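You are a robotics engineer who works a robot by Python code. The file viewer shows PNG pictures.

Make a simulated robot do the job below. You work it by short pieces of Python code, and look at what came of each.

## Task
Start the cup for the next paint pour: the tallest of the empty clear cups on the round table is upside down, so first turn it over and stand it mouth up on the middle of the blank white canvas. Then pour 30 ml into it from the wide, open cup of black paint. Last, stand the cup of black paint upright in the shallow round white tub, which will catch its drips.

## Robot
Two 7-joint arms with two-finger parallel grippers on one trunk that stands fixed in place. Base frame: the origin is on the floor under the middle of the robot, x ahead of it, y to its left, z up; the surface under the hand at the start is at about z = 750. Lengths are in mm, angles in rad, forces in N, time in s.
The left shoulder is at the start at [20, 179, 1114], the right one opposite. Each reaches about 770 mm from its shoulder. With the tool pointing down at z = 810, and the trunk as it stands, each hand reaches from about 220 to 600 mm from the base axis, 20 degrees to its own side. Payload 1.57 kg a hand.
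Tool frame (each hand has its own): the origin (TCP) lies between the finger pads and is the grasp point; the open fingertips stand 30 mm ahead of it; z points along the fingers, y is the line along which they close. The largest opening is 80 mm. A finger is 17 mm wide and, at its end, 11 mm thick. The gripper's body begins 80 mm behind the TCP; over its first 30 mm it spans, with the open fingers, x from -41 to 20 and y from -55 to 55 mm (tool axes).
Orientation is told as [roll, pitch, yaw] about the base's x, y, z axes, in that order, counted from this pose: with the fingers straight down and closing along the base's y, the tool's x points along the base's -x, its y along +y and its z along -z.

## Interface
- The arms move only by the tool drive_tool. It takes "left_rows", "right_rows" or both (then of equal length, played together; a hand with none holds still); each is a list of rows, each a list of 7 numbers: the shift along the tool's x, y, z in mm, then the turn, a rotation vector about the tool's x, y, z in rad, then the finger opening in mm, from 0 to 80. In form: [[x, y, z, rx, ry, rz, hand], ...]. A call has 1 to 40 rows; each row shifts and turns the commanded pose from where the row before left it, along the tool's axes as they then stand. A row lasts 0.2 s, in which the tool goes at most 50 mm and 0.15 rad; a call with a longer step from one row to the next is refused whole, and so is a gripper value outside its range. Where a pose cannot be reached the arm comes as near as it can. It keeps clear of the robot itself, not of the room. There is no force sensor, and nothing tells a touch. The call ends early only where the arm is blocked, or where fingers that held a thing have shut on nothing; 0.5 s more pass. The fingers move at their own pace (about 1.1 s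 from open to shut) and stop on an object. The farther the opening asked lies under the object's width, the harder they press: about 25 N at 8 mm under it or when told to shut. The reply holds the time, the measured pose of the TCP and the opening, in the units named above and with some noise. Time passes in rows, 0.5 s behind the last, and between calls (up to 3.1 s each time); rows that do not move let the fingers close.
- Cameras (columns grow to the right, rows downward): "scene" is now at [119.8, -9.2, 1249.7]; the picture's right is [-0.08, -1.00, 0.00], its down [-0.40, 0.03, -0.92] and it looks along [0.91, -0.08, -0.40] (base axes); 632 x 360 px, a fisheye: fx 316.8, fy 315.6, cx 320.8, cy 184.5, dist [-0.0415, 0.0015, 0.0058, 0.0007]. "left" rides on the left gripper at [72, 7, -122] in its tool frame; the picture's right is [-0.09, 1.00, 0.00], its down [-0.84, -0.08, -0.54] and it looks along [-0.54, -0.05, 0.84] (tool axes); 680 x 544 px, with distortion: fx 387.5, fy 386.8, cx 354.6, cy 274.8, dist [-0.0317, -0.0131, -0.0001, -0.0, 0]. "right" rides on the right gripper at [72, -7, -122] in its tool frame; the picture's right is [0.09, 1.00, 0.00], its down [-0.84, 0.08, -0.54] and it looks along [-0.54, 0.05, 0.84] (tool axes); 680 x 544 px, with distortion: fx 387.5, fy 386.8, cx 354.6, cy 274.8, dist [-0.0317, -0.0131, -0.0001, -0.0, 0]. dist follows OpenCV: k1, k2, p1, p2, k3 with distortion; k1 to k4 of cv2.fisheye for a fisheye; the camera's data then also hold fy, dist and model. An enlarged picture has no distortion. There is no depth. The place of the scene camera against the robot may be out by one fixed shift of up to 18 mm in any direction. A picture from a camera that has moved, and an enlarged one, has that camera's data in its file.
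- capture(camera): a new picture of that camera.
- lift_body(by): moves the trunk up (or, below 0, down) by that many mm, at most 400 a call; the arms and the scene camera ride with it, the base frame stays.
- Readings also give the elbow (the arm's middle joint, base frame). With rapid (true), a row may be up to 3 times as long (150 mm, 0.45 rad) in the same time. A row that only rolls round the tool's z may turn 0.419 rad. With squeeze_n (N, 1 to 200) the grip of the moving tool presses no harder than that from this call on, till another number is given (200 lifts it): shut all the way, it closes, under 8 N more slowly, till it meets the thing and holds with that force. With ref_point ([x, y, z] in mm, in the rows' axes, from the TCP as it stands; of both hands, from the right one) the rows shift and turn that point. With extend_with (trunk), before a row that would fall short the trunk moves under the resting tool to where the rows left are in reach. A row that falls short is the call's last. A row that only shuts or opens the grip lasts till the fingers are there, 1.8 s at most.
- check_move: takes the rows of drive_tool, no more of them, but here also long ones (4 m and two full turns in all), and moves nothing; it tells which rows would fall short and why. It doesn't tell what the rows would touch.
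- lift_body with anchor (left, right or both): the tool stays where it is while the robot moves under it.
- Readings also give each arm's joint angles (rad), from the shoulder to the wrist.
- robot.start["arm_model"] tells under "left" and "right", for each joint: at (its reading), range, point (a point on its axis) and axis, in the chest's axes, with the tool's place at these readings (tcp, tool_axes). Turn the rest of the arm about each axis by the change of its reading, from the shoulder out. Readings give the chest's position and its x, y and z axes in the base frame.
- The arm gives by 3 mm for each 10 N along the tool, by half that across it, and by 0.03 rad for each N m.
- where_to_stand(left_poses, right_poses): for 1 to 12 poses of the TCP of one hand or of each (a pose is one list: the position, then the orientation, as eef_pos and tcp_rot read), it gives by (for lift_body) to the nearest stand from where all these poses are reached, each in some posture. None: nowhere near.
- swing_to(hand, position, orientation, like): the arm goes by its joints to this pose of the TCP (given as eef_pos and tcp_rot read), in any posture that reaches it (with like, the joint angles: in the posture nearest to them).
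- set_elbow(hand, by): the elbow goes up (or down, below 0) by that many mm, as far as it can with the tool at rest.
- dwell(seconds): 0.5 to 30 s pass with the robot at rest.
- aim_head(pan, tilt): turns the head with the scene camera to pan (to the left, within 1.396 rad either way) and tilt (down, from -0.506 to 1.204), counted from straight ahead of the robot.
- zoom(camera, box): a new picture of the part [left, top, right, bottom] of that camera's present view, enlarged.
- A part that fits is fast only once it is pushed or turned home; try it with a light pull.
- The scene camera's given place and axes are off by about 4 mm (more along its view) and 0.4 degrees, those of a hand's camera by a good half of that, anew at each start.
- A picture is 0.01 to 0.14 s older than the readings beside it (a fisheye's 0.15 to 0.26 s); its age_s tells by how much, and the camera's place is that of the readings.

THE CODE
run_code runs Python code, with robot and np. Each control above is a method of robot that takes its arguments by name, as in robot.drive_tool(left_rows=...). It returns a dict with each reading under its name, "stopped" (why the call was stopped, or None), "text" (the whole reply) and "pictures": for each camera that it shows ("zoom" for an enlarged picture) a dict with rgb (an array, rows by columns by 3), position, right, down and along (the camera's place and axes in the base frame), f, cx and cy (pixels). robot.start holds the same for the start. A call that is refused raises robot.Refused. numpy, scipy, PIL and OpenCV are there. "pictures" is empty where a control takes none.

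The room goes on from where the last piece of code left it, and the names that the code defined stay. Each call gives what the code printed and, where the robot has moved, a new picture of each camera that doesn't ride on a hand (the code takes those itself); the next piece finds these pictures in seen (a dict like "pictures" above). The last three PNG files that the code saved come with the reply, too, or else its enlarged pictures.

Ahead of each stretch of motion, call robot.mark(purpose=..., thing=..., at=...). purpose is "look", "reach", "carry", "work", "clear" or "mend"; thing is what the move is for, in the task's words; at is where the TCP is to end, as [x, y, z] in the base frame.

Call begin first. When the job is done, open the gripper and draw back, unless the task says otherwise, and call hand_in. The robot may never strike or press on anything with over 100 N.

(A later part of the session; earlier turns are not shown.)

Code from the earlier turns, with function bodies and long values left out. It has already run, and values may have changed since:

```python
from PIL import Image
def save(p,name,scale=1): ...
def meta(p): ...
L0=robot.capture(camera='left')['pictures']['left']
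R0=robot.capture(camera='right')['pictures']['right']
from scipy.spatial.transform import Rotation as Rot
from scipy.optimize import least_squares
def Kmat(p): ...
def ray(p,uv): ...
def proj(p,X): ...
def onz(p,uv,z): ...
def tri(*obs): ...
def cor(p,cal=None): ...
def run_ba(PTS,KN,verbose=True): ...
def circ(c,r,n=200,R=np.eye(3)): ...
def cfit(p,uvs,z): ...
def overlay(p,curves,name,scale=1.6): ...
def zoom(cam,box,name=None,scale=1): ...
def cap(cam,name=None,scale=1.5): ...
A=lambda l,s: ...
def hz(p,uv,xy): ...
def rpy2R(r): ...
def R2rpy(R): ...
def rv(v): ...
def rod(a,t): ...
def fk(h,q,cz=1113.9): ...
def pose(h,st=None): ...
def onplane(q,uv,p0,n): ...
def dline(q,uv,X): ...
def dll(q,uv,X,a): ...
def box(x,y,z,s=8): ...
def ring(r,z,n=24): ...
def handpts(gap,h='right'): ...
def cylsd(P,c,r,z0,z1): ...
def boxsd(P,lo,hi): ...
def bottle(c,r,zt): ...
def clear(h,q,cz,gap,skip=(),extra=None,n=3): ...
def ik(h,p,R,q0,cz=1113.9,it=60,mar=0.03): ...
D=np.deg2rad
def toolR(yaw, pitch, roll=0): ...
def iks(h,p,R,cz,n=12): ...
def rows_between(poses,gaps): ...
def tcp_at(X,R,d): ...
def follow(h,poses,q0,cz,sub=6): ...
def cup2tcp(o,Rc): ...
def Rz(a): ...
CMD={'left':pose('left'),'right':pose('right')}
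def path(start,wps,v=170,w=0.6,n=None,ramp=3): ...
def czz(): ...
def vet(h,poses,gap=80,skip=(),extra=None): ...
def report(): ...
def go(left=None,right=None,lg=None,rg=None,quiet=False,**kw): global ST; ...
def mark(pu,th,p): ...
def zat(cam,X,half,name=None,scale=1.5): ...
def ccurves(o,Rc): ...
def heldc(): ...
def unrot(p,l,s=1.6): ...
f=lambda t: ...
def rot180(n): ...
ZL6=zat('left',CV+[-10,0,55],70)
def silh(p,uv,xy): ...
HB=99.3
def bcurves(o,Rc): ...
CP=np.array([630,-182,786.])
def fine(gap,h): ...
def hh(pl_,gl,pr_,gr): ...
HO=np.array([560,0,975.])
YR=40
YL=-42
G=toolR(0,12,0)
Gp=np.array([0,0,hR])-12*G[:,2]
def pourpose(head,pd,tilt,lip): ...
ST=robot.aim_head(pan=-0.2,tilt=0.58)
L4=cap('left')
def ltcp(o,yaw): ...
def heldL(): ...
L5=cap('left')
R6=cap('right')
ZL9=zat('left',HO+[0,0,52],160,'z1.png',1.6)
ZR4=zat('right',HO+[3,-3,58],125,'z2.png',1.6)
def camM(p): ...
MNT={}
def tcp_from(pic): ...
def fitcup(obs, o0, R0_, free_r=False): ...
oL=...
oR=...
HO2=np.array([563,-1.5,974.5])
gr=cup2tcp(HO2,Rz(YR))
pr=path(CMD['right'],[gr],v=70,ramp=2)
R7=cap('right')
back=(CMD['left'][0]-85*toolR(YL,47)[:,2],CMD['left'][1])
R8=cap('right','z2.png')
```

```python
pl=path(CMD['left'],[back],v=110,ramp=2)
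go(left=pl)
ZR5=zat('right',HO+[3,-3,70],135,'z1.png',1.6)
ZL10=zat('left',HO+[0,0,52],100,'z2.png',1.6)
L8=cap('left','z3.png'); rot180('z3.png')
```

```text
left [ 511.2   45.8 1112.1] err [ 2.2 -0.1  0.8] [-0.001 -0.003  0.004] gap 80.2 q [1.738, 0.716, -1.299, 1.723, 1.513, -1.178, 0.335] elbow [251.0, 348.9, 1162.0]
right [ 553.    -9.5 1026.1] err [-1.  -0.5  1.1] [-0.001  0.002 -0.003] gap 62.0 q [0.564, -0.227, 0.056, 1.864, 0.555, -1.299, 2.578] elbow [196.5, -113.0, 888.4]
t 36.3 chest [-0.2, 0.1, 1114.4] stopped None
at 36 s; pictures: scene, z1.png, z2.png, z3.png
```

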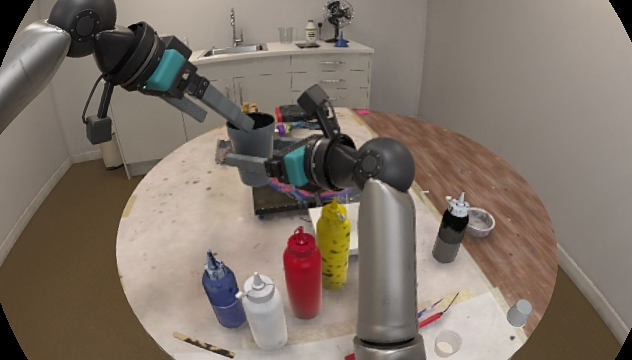

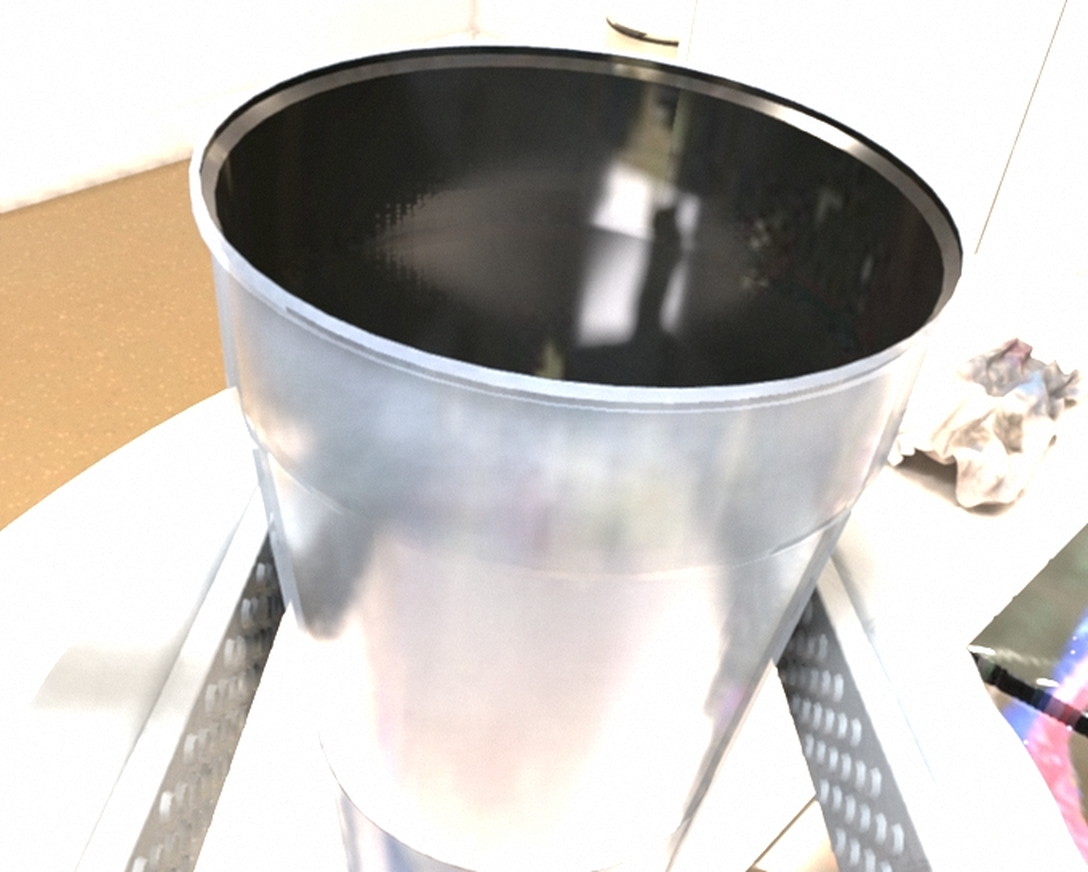

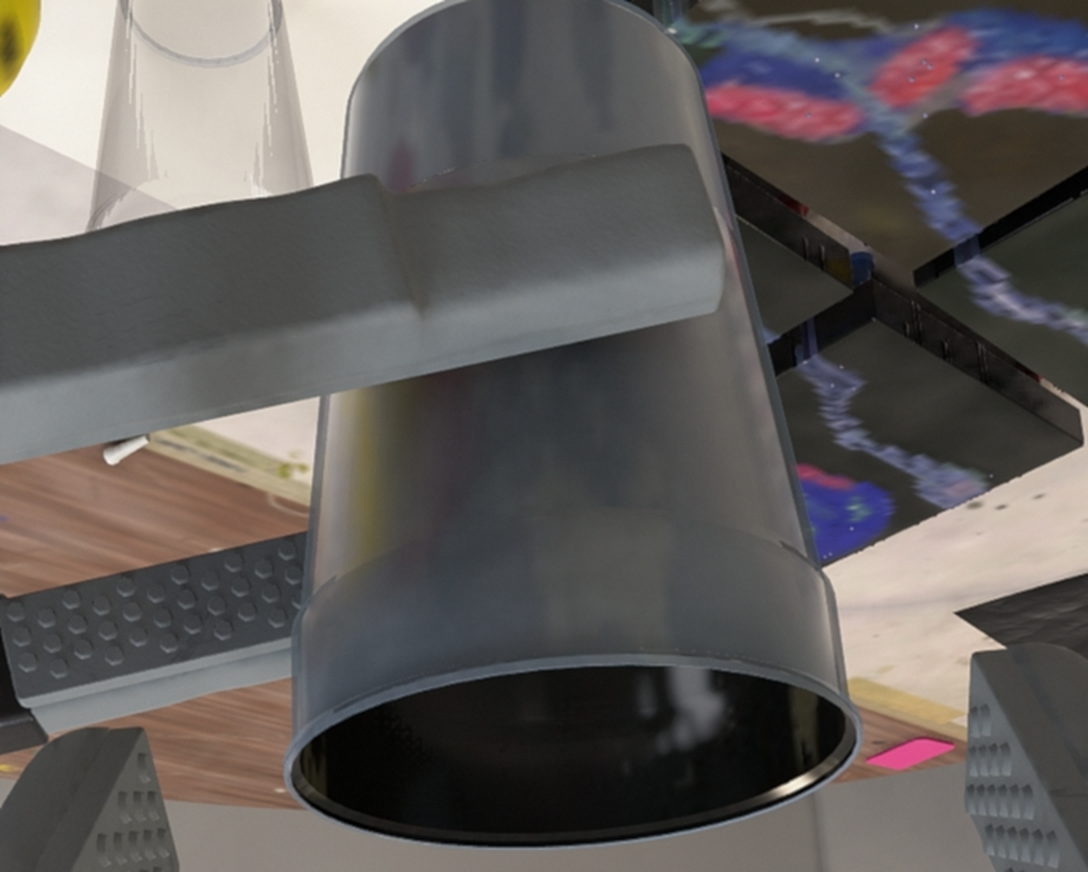

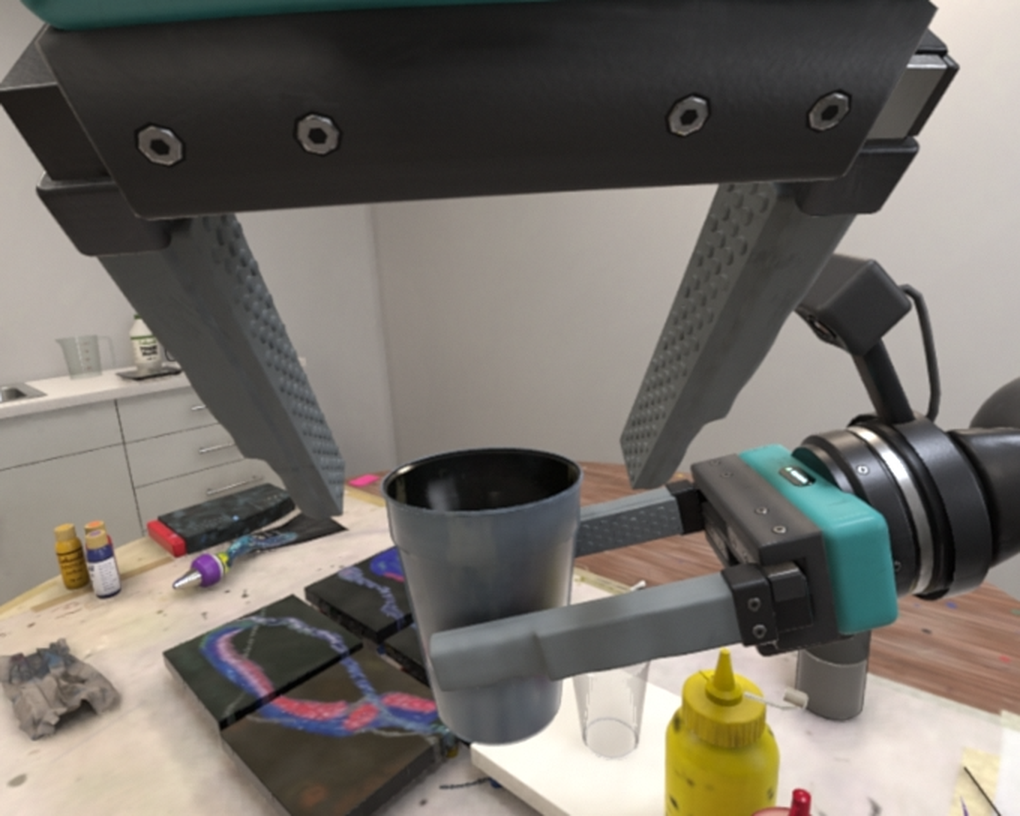

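```python
oL=[(ZL10,A([(284,775),(310,725),(400,682),(520,660),(640,653),(760,666),(840,698),(862,738),(830,785),(740,825),(620,845),(500,847),(380,832),(305,803)],1.6),HB,38.2),(ZL10,A([(348,100),(375,50),(430,8),(630,4),(675,38),(700,80)],1.6),0.5,24)]
oR=[(ZR5,A([(192,170),(225,115),(320,63),(480,41),(650,56),(800,100),(910,165),(964,255),(930,335),(820,385),(680,398),(520,385),(360,342),(240,272),(198,215)],1.6),HB,38.2),(R8,A([(462,515),(485,532),(520,538),(555,530)],1.5),0.5,24)]
for ob in (oL,oR):
    o,Rc,e_=fitcup(ob,HO,np.eye(3)); print(o.round(1),Rc[:,2],(o+HB*Rc[:,2]).round(1),e_)
pt,Rt=tcp_from(ZR5); print('rim in tool',Rt.T@(o+HB*Rc[:,2]-pt),'axis',Rt.T@Rc[:,2],' nominal',G.T@(np.array([0,0,HB])-Gp),G.T@[0,0,1])
BPROF=[(0,24.2),(28,28.0),(53,31.4),(76,34.3),(81,35.7),(96,36.2),(HB,38.2)]
def vtilt(t):
    hs=np.linspace(2,HB,400); r=np.interp(hs,[0,28,76,81,HB],[23,26.8,33.1,34.5,35.5]); x0=r[-1]-(HB-hs)/np.tan(D(t)); c=np.clip(x0/r,-1,1)
    return np.trapezoid(r*r*(np.arccos(c)-c*np.sqrt(1-c*c)),hs)/1000
print([(t,round(vtilt(t),1)) for t in (35,40,45,50,55,60,62,64,66,68,70,72,74,76,78,80,82)])
head,pd=42,95
u=np.array([np.cos(D(pd)),np.sin(D(pd)),0]); LIP=CP+[0,0,95.5]-8*u
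HELDB=(np.vstack(bcurves(np.zeros(3),np.eye(3))+[circ([0,0,h],np.interp(h,*zip(*BPROF))) for h in (10,20,40,62,70,88)])[::5]-Gp)@G
for t,dz in ((45,46),(50,38),(55,32),(60,27),(65,22),(70,18),(75,15),(80,14)):
    ps_=pourpose(head,pd,t,LIP+[0,0,dz]); q,_,_=ik('right',*ps_,[0.7,0.3,0,1.4,0.5,-1.2,1.8]); print(t,dz,ps_[0].round(0),clear('right',q,1114,62,('bcup',),HELDB))
w=[cup2tcp(np.array([600,-110,965.]),Rz(41)),pourpose(head,pd,14,LIP+[-5,-5,135]),pourpose(head,pd,45,LIP+[0,0,46])]
pr=path(CMD['right'],w,v=130,w=0.4,ramp=4); vet('right',pr,62,('bcup',),HELDB)
print([hh(CMD['left'],80,b_,62) for b_ in pr])
```

```text
[561.6  -0.3 973.3] [ 0.006 -0.011  1.   ] [ 562.2   -1.4 1072.6] 0.6382827715827658
[565.   -1.3 973.3] [ 0.012 -0.007  1.   ] [ 566.1   -1.9 1072.6] 1.0417504202896595
rim in tool [49.148  0.269  4.089] axis [ 0.978  0.013 -0.207]  nominal [50.179  0.     1.334] [ 0.978  0.    -0.208]
[(35, np.float64(185.7)), (40, np.float64(170.6)), (45, np.float64(153.9)), (50, np.float64(135.3)), (55, np.float64(114.2)), (60, np.float64(89.5)), (62, np.float64(79.0)), (64, np.float64(68.6)), (66, np.float64(58.5)), (68, np.float64(48.9)), (70, np.float64(39.8)), (72, np.float64(31.2)), (74, np.float64(23.4)), (76, np.float64(16.3)), (78, np.float64(10.1)), (80, np.float64(4.9)), (82, np.float64(1.2))]
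45 46 [ 627. -257.  925.] [(8.5, 'fing', 'ccup'), (21.4, 'held', 'ccup'), (56.2, 'body', 'blackb')]
50 38 [ 627. -257.  923.] [(7.3, 'fing', 'ccup'), (19.2, 'held', 'ccup'), (59.1, 'body', 'blackb')]
55 32 [ 627. -256.  923.] [(9.9, 'fing', 'ccup'), (17.0, 'held', 'ccup'), (61.5, 'body', 'blackb')]
60 27 [ 627. -255.  923.] [(12.5, 'fing', 'ccup'), (16.1, 'held', 'ccup'), (64.4, 'body', 'blackb')]
65 22 [ 627. -254.  924.] [(13.8, 'held', 'ccup'), (14.9, 'fing', 'ccup'), (67.5, 'body', 'blackb')]
70 18 [ 627. -252.  925.] [(12.5, 'held', 'ccup'), (17.0, 'fing', 'ccup'), (66.8, 'cam', 'yellow')]
75 15 [ 626. -249.  928.] [(12.2, 'held', 'ccup'), (18.8, 'fing', 'ccup'), (56.5, 'cam', 'yellow')]
80 14 [ 626. -246.  932.] [(12.9, 'held', 'ccup'), (20.2, 'fing', 'ccup'), (47.5, 'cam', 'yellow')]
right 21 rows; max step 24.6 0.076 ikerr 0.0 q [ 0.75  0.32  0.1   1.31  0.71 -1.27  1.83] [((8.5, 20), ('fing', 'ccup')), ((21.3, 20), ('held', 'ccup')), ((40.3, 4), ('body', 'yellow')), ((48.8, 2), ('body', 'red')), ((51.0, 5), ('held', 'yellow'))]
   every row is in reach
[37.0, 44.9, 57.2, 76.2, 95.7, 116.3, 137.6, 159.5, 182.2, 205.6, 229.7, 251.1, 259.2, 253.6, 246.9, 238.5, 229.8, 221.6, 216.0, 212.5, 210.9]
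at 36 s; pictures: scene
```

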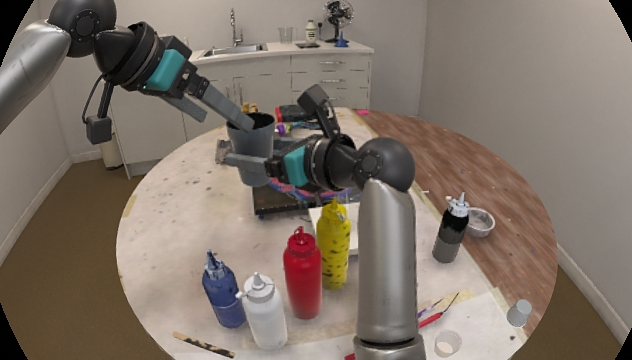

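```python
Gp=Gp+np.array([-1.2,0,0.8])
w=[cup2tcp(np.array([600,-110,965.]),Rz(41)),pourpose(head,pd,14,LIP+[-5,-5,135]),pourpose(head,pd,45,LIP+[0,0,52])]
pr=path(CMD['right'],w,v=130,w=0.4,ramp=4)
mark('carry','the wide, open cup of black paint',pr[-1][0])
go(right=pr)
def heldR(): 
    p,R=CMD['right']; Rc=R@G.T; return p-Rc@Gp,Rc
def gam(p,name,g=0.55,scale=1.6,rot=False):
    im=Image.fromarray((255*(p['rgb']/255.)**g).astype(np.uint8)); im=im.resize((round(im.width*scale),round(im.height*scale)),Image.LANCZOS); (im.rotate(180) if rot else im).save(name)
ZL11=zat('left',CP+[0,-20,110],115); overlay(ZL11,bcurves(*heldR())[-1:]+ccurves(CP,np.eye(3))[::3],'z1.png'); rot180('z1.png')
o,Rc=heldR(); ZL12=zat('left',o+HB*Rc[:,2],45); gam(ZL12,'z2.png',rot=True)
Z28=zat('scene',CP+[0,-20,90],65); overlay(Z28,bcurves(*heldR())[-1:]+ccurves(CP,np.eye(3))[::3],'z3.png')
```

```text
left [ 510.9   45.8 1112.6] err [ 1.9 -0.1  1.3] [-0.    -0.     0.002] gap 80.2 q [1.738, 0.714, -1.297, 1.723, 1.515, -1.18, 0.335] elbow [253.3, 346.9, 1162.7]
right [ 624.3 -258.8  932.1] err [-1.9 -1.7  0. ] [-0.001 -0.003 -0.003] gap 62.0 q [0.754, 0.318, 0.113, 1.339, 0.705, -1.295, 1.843] elbow [227.6, -271.8, 933.8]
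t 40.8 chest [-0.3, 0.1, 1114.4] stopped None
at 44 s; pictures: scene, z1.png, z2.png, z3.png
```

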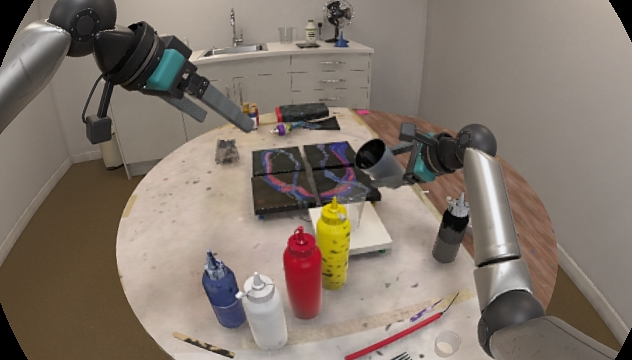

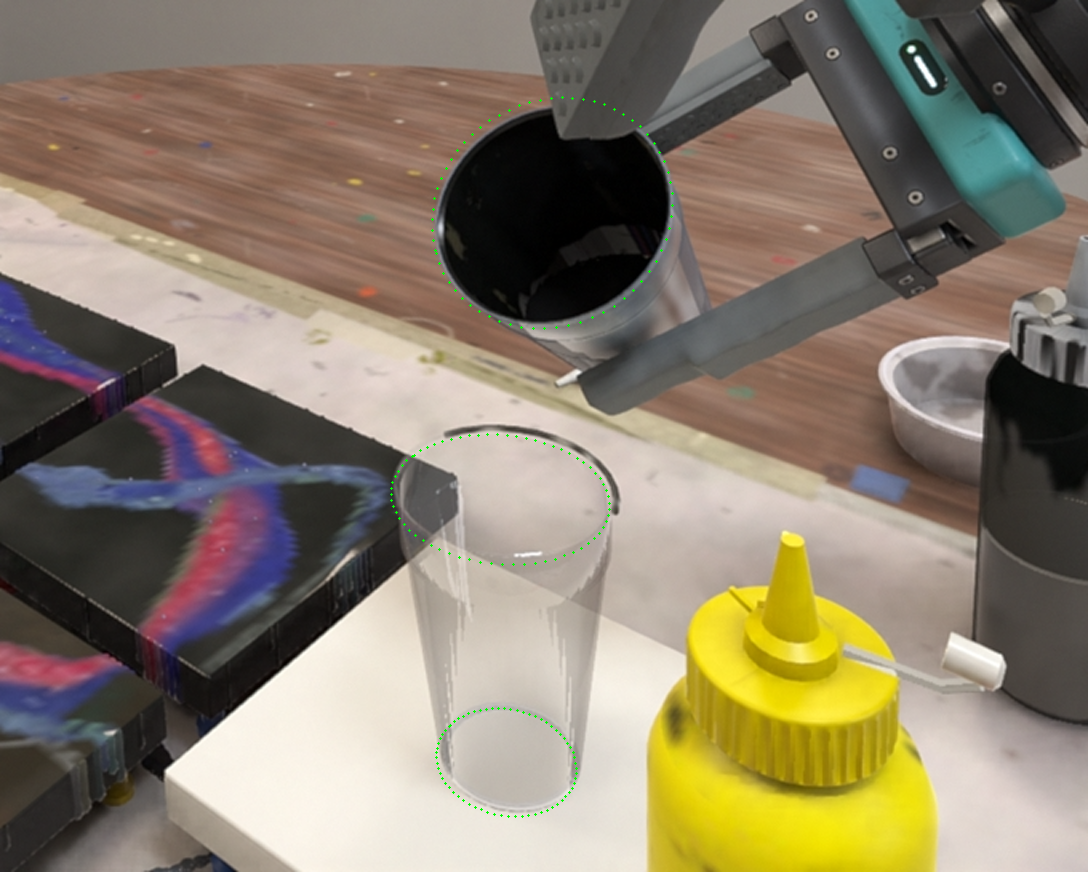

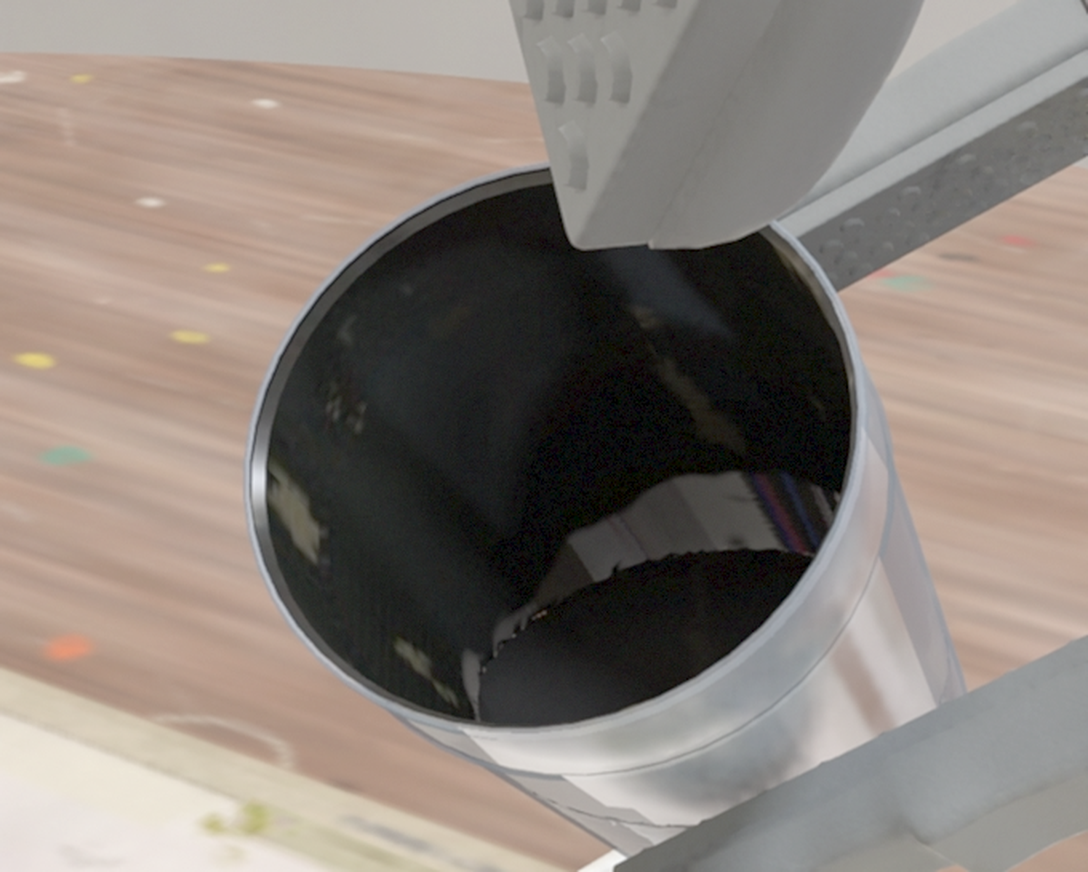

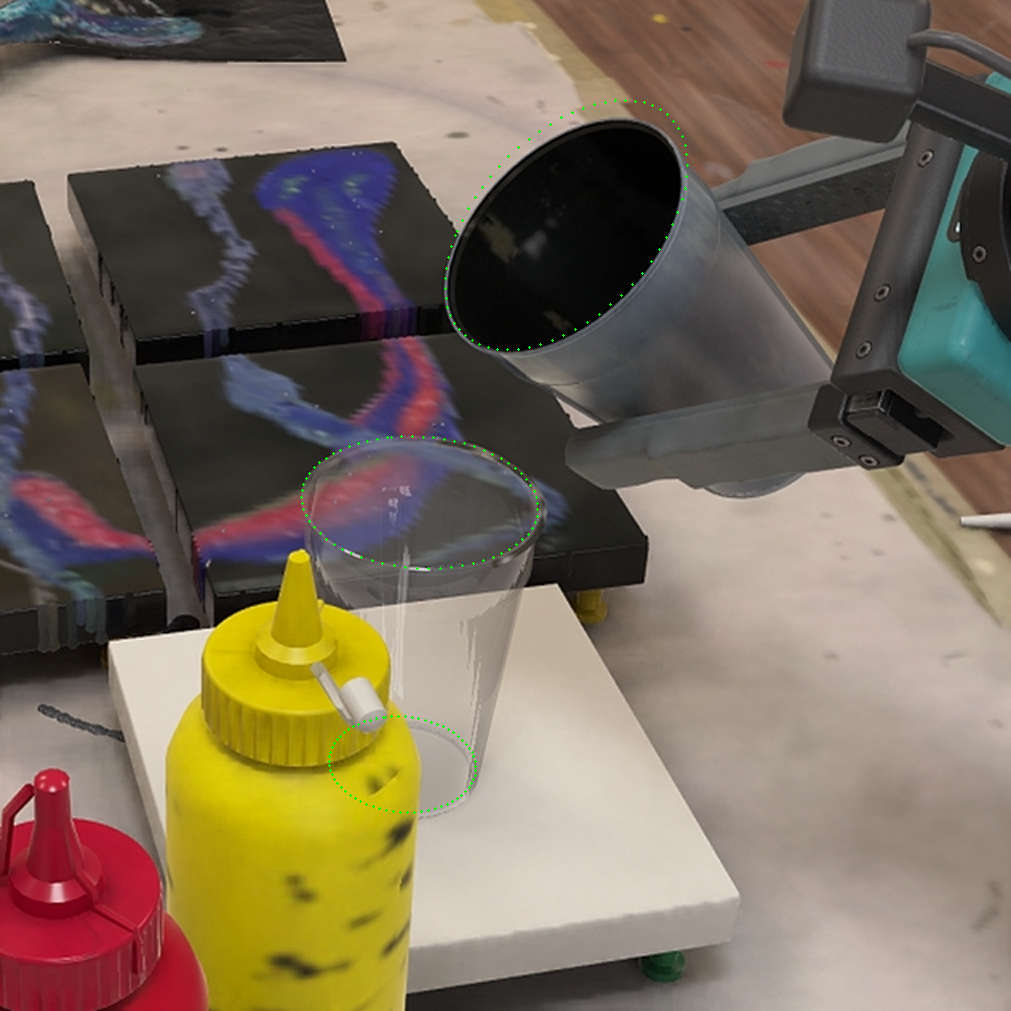

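```python
R9=cap('right'); Image.fromarray(np.hstack([R8['rgb'][40:400,200:520],R9['rgb'][40:400,200:520]])).resize((1280,720),Image.LANCZOS).save('z1.png')
Z29=zat('scene',o+60*Rc[:,2],34); gam(Z29,'z2.png',0.7)
oL=[(ZL12,unrot(ZL12,[(545,163),(440,195),(340,270),(275,360),(246,470),(262,575),(320,660),(420,718),(530,735),(640,708),(760,630),(840,520),(865,410),(845,310),(790,235)]),HB,38.2)]
oS=[(Z28,A([(445,295),(458,240),(500,180),(560,134),(620,117),(668,133),(687,185),(668,250),(620,310),(565,344),(510,354),(463,338)],1.6),HB,38.2)]
o0,Rc0=heldR(); print(o0+HB*Rc0[:,2],Rc0[:,2])
for ob in (oL,oS,oL+oS):
    o,Rc,e_=fitcup(ob,o0,Rc0); print((o+HB*Rc[:,2]).round(1),Rc[:,2],np.degrees(np.arccos(Rc[2,2])),e_)
```

```text
[ 633.051 -216.878  960.511] [-0.062  0.704  0.707]
[ 635.4 -221.7  958. ] [-0.016  0.655  0.755] 40.97094396472127 0.17044345776760658
[ 647.7 -223.5  948.9] [-0.077  0.672  0.736] 42.59951028620437 0.2513281515633073
[ 633.7 -218.8  958.4] [-0.03   0.654  0.756] 40.91645117140219 1.3052527327700645
at 45 s; pictures: z1.png, z2.png
```

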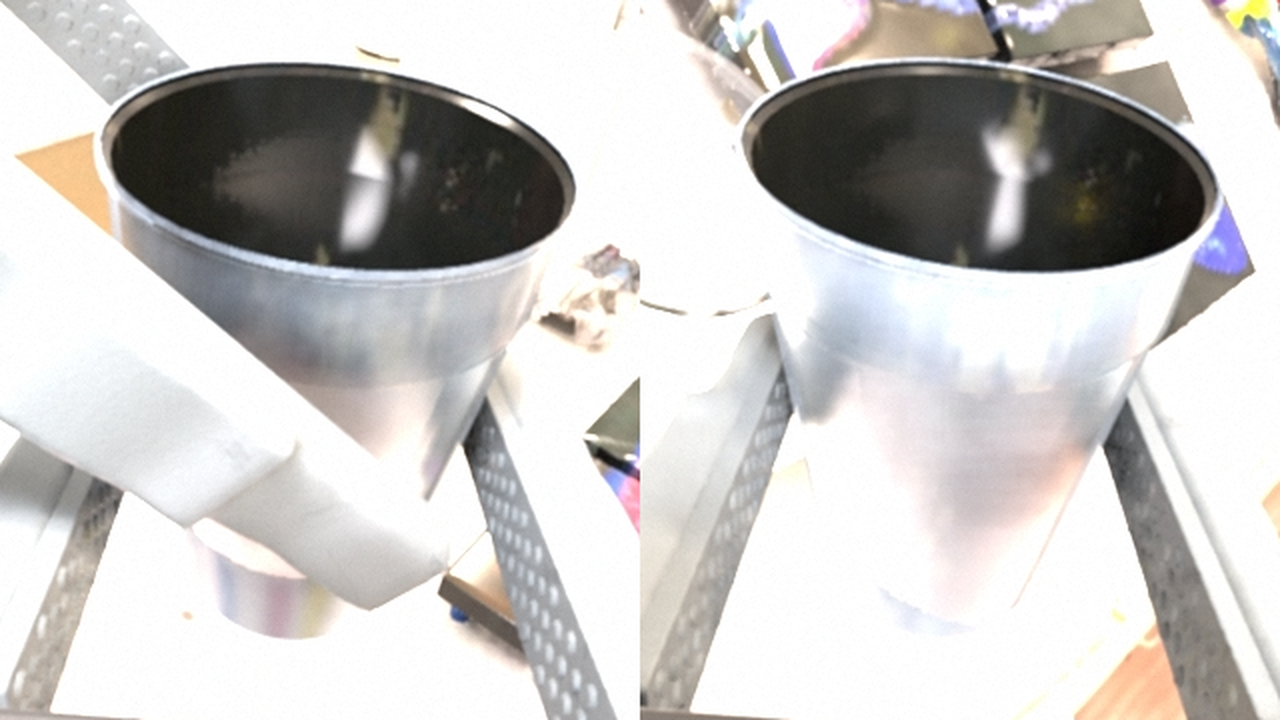

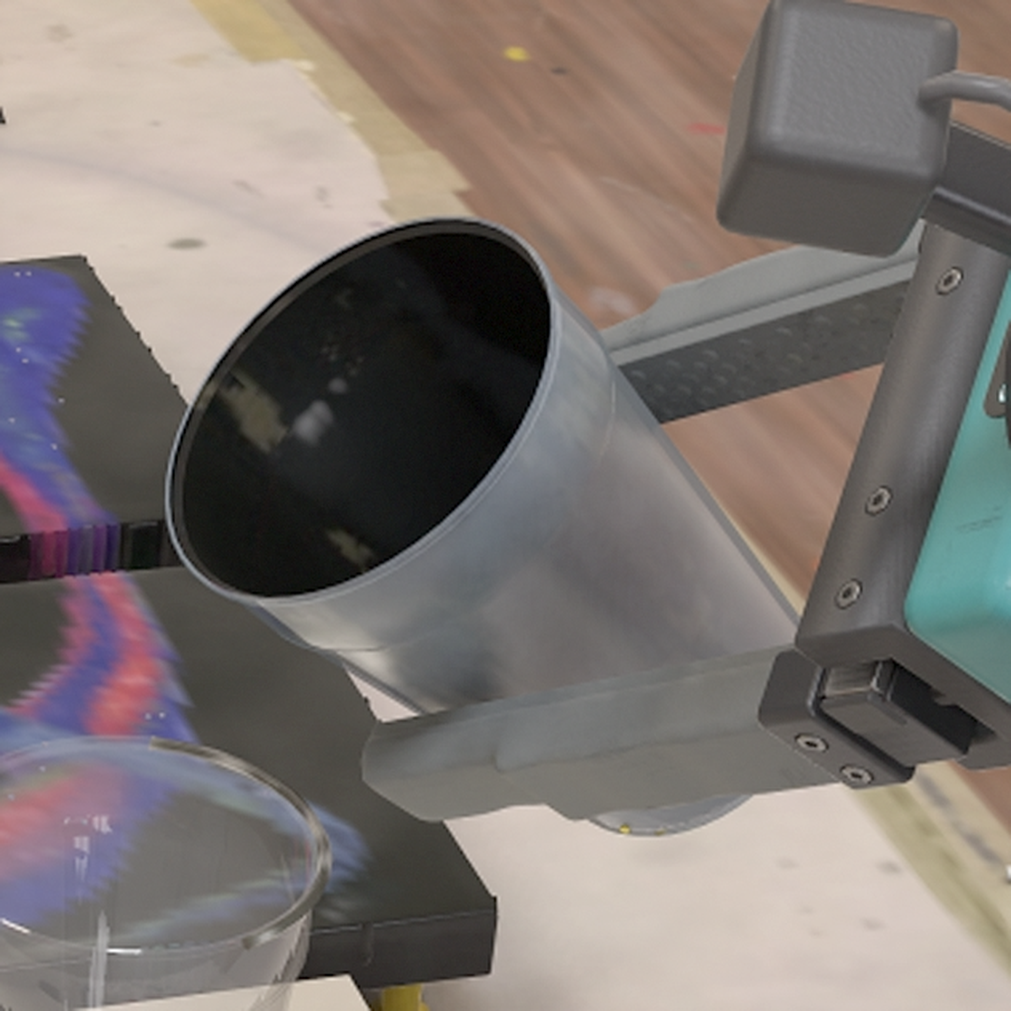

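```python
rin=lambda h:np.interp(h,[0,28,76,81,HB],[23,26.8,32.9,34.3,35.3])
def wallhit(p,uv,o,Rc):
    q=cor(p);d=ray(q,uv);t=np.linspace(200,700,5001);X=q['position']+t[:,None]*d;Y=(X-o)@Rc
    ins=(np.hypot(Y[:,0],Y[:,1])<rin(Y[:,2]))&(Y[:,2]>2)&(Y[:,2]<HB); i=np.where(ins)[0][-1]; return X[i],Y[i]
def vplane(o,Rc,z):
    t=np.arccos(Rc[2,2]);hs=np.linspace(2,HB,400);r=rin(hs);x0=(o[2]+hs*np.cos(t)-z)/np.sin(t);c=np.clip(x0/r,-1,1)
    return np.trapezoid(r*r*(np.arccos(c)-c*np.sqrt(1-c*c)),hs)/1000
Rc=Rc0; o=np.array([633.5,-218.5,959.5])-HB*Rc[:,2]
for uv in unrot(ZL12,[(480,705),(487,665),(530,620),(600,582),(680,556),(740,549),(805,555)]):
    X,Y=wallhit(ZL12,uv,o,Rc); print(X.round(1),Y.round(1),vplane(o,Rc,X[2]).round(1))
ZLE=zat('left',CP+[0,0,25],45,'z1.png',1.6); rot180('z1.png')
ZSE=zat('scene',CP+[0,0,40],30,'z2.png',1.6)
# side profile of the clear cup from the earlier side view
for uv in [(420,668),(411,620),(402,570),(382,460),(625,668),(628,610),(631,560),(638,430),(641,380)]: print(silh(ZL6,unrot(ZL6,uv),(630,-182)))
```

```text
[ 656.8 -240.2  907.8] [28.9  3.  46. ] 51.3
[ 661.5 -249.5  908.2] [27.8 -5.  39.4] 52.5
[ 664.4 -264.8  907.7] [ 22.6 -14.4  28.2] 51.0
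[ 662.8 -280.4  907.7] [ 13.7 -21.3  17.3] 50.9
[ 657.  -292.1  908.7] [  3.2 -24.1  10.1] 54.2
[ 651.  -297.9  909.3] [ -4.5 -23.5   6.8] 55.9
[ 643.1 -301.5  909.2] [-12.3 -20.2   4.7] 55.7
(-21.1, 787.5)
(-22.3, 798.2)
(-23.4, 809.4)
(-26.0, 833.9)
(21.8, 787.5)
(23.2, 800.1)
(24.6, 811.0)
(27.8, 839.1)
(29.1, 849.8)
at 45 s; pictures: z1.png, z2.png
```

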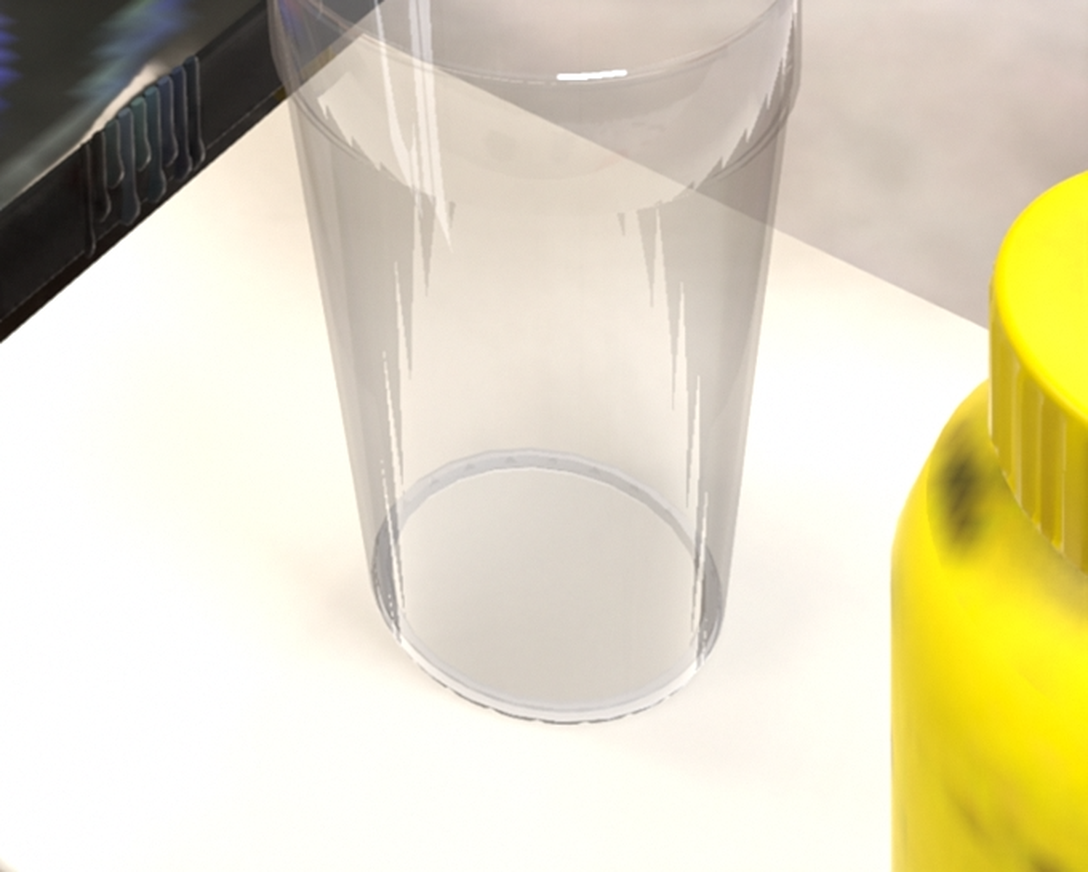

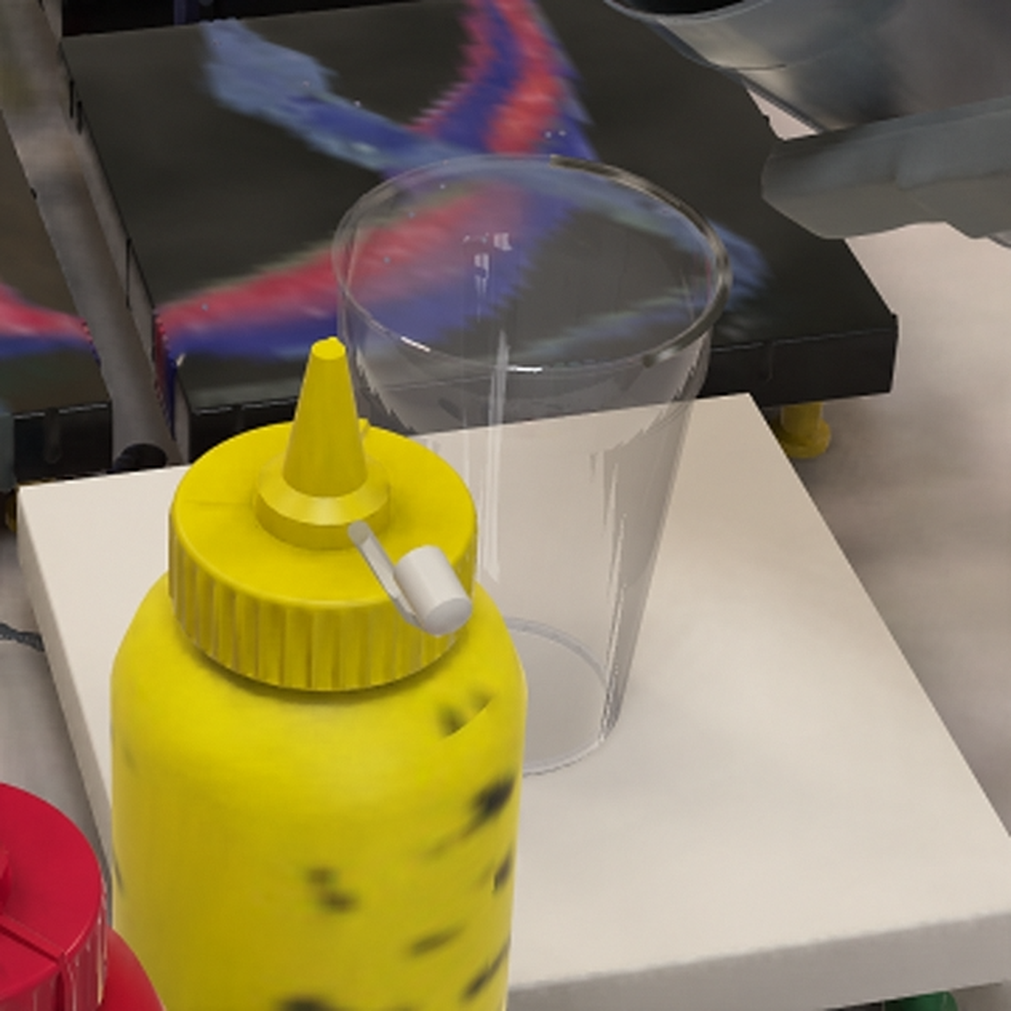

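```python
def pp(t): return pourpose(head,pd,t,LIP+np.interp(t,[45,65],[0,3])*u+[0,0,np.interp(t,[45,50,55,60,65,70,75,80,90],[52,43,36,29,23,18,15,14,14])])
TILT=45
def tilt_to(ts,**kw):
    global TILT
    go(right=[pp(t) for t in ts],quiet=True,**kw); TILT=ts[-1]; print('t',ST['time_s'],'tilt',TILT,'gap',ST['right_finger_gap'],ST['stopped'])
def views():
    global VL,VS,VM
    VL=zat('left',CP+[0,0,25],45,'z1.png',1.6); rot180('z1.png')
    VM=zat('left',CP+[0,-15,125],55); gam(VM,'z2.png',0.6,1.3,True)
    VS=zat('scene',CP+[0,-20,80],50,'z3.png',1.3)
ts=[46,48,51,54,57,59.5,62,64,65.5,66.7,67.7,68.5,69.2,69.7,70]
vet('right',[pp(t) for t in ts],62,('bcup',),HELDB)
mark('work','the wide, open cup of black paint',pp(74)[0])
tilt_to(ts); views()
```

```text
right 15 rows; max step 1.7 0.052 ikerr 0.1 q [ 0.73  0.33 -0.1   1.47  0.4  -1.27  1.83] [((9.4, 3), ('fing', 'ccup')), ((12.8, 14), ('held', 'ccup')), ((60.8, 0), ('body', 'blackb')), ((64.6, 14), ('cam', 'yellow')), ((85.1, 14), ('held', 'yellow'))]
   every row is in reach
t 47.7 tilt 70 gap 62.0 None
at 50 s; pictures: scene, z1.png, z2.png, z3.png
```

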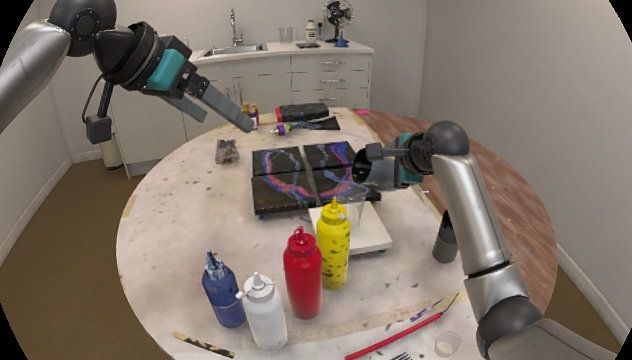

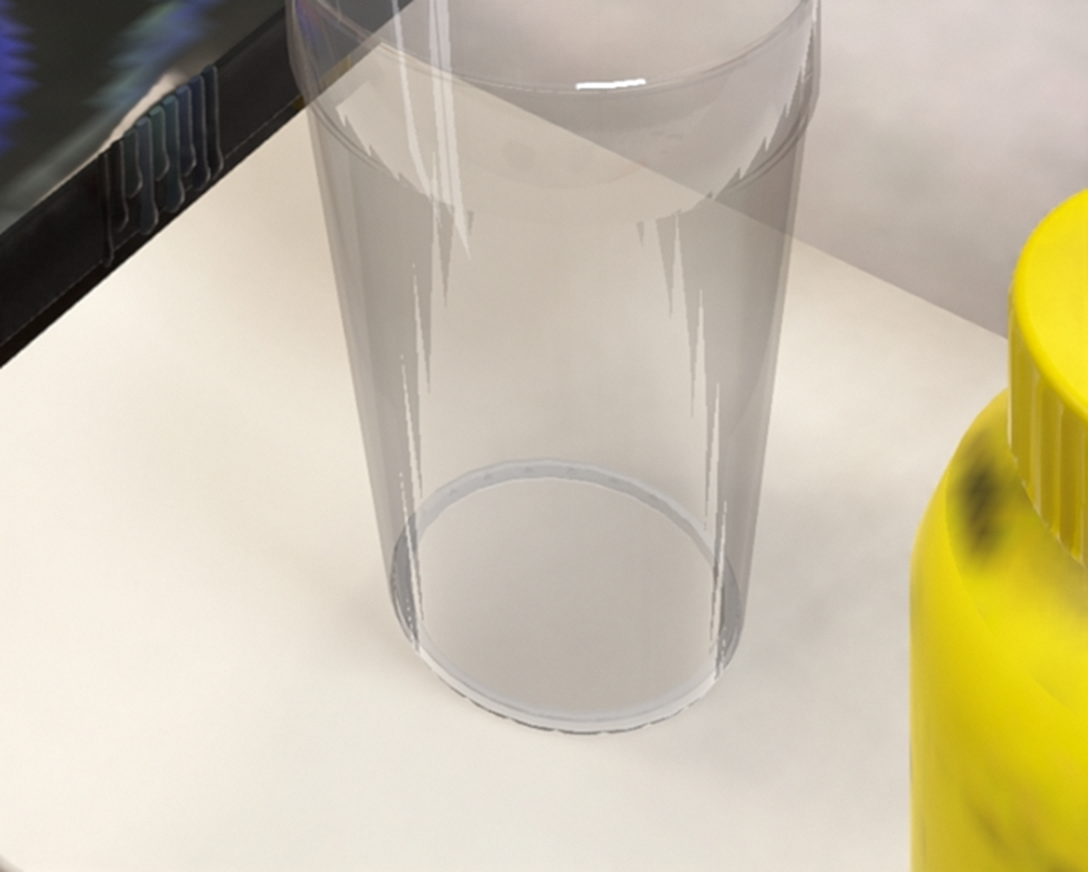

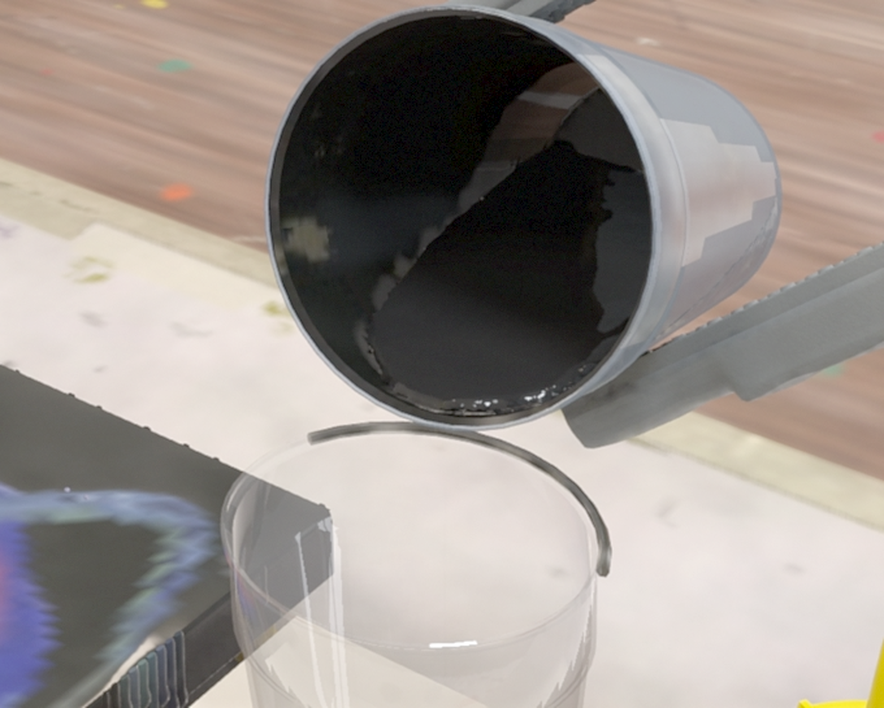

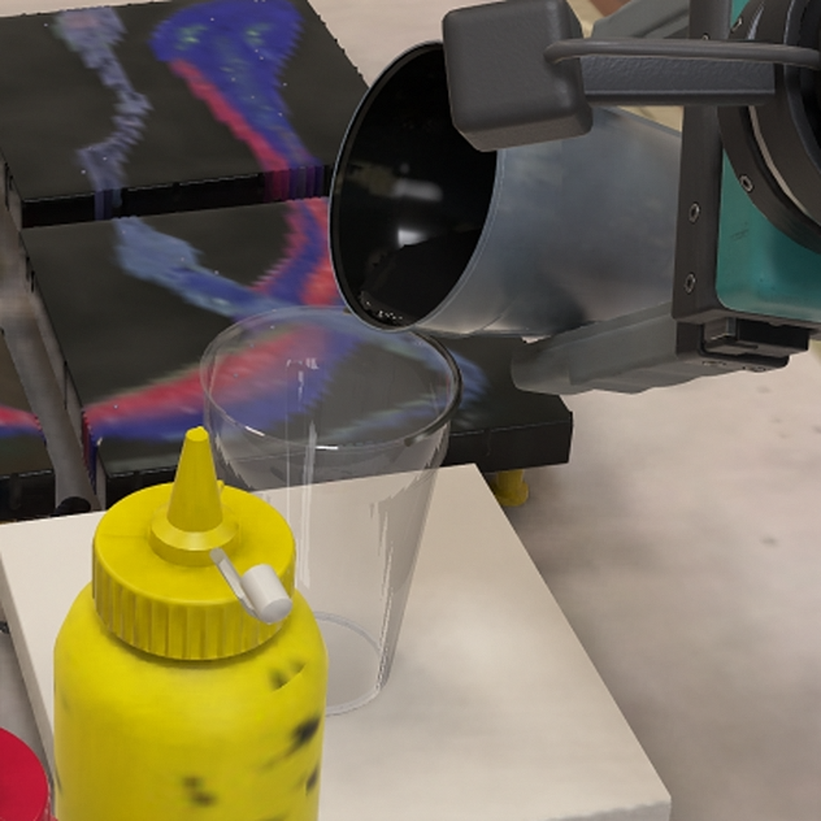

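```python
VL0=VL
tilt_to([70.5,71,71.5,72,72.5,73]); views()
```

```text
t 51.4 tilt 73 gap 62.0 None
at 55 s; pictures: scene, z1.png, z2.png, z3.png
```

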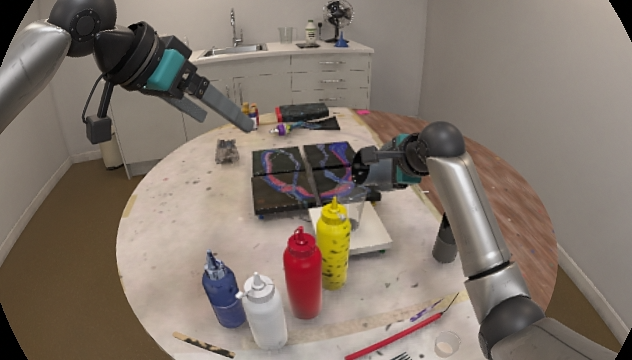

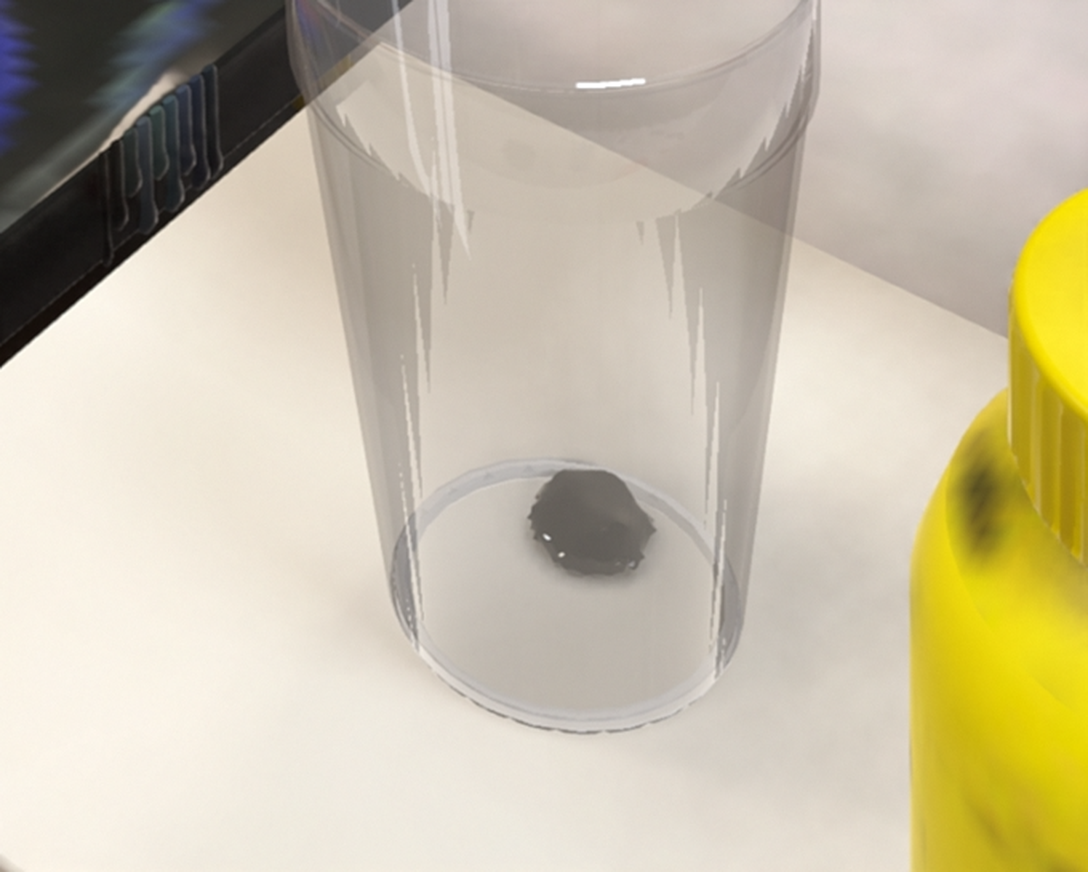

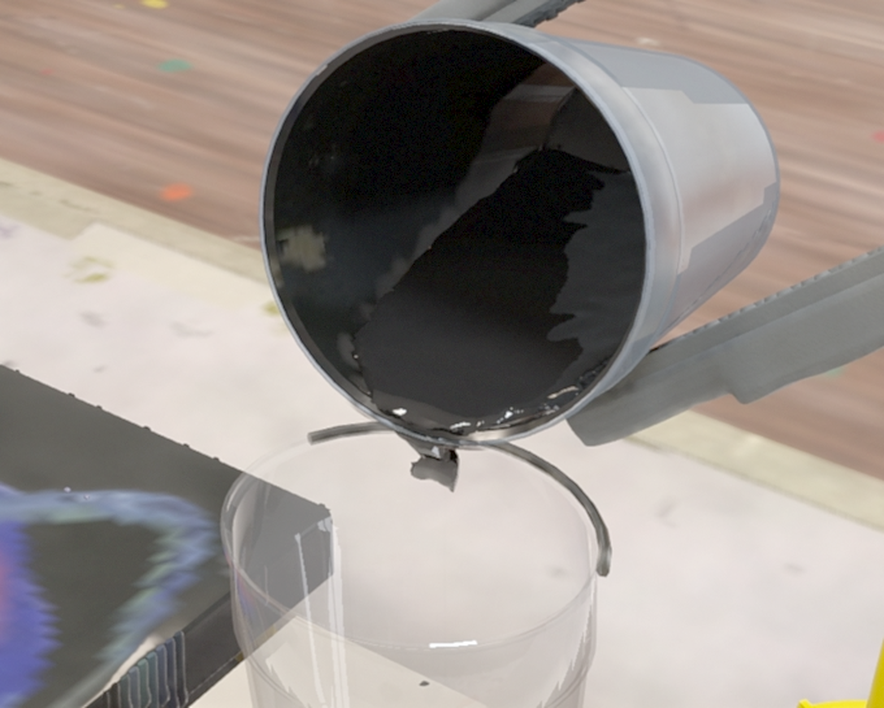

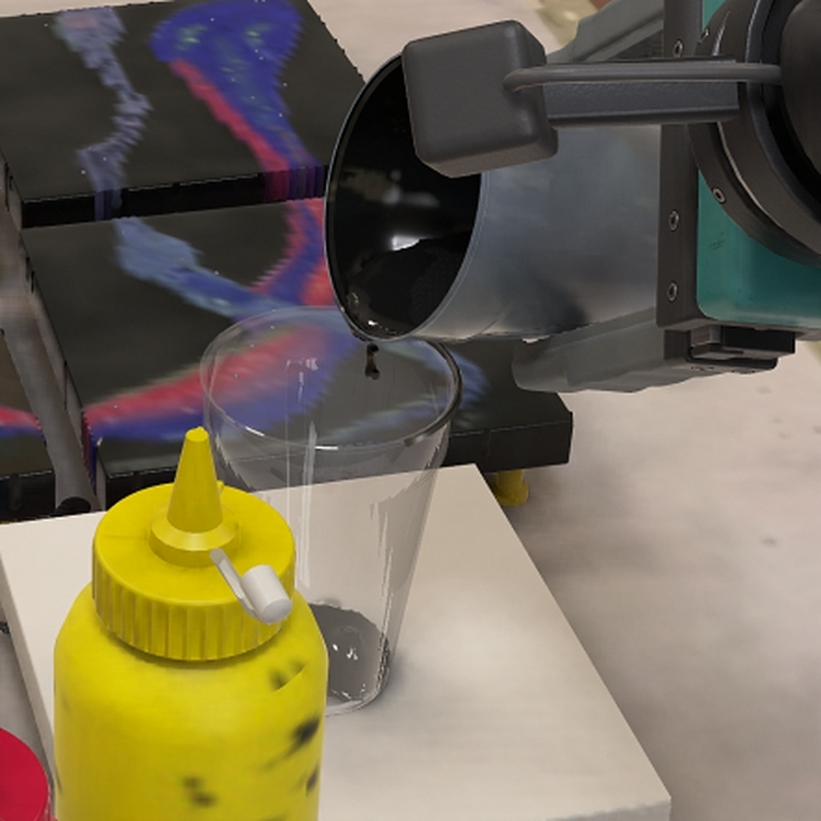

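```python
Lfix=cap('left'); uu=proj(cor(Lfix),CP+[0,0,25]); BOX=[int(uu[0])-45,int(uu[1])-45,int(uu[0])+45,int(uu[1])+45]
V=zoom('left',BOX,'z1.png',1.6); rot180('z1.png')
def fixed(p):
    q=dict(p)
    for k in ('position','right','down','along'): q[k]=VL0[k]
    return q
cb=cfit(VL0,unrot(VL0,[(415,652),(450,690),(500,718),(580,735),(650,725),(700,696),(725,665),(540,476),(470,488),(620,490)]),786.5); print(cb)
print(cfit(VL0,unrot(VL0,[(391,585),(403,530),(450,480),(540,458),(620,470),(690,515),(735,580),(740,630)]),788.3))
for uv in [(389,580),(372,480),(356,380),(338,280),(744,630),(754,550),(772,400),(785,290)]: print(silh(VL0,unrot(VL0,uv),cb[0][:2]))
```

```text
(array([ 627.5, -182.7,   20.7]), 0.2)
(array([ 627.5, -183.1,   21.4]), 0.38)
(-21.4, 788.3)
(-23.0, 803.1)
(-24.5, 817.6)
(-26.3, 832.0)
(22.1, 785.6)
(23.4, 797.5)
(25.7, 819.4)
(27.4, 835.1)
at 58 s; pictures: z1.png
```

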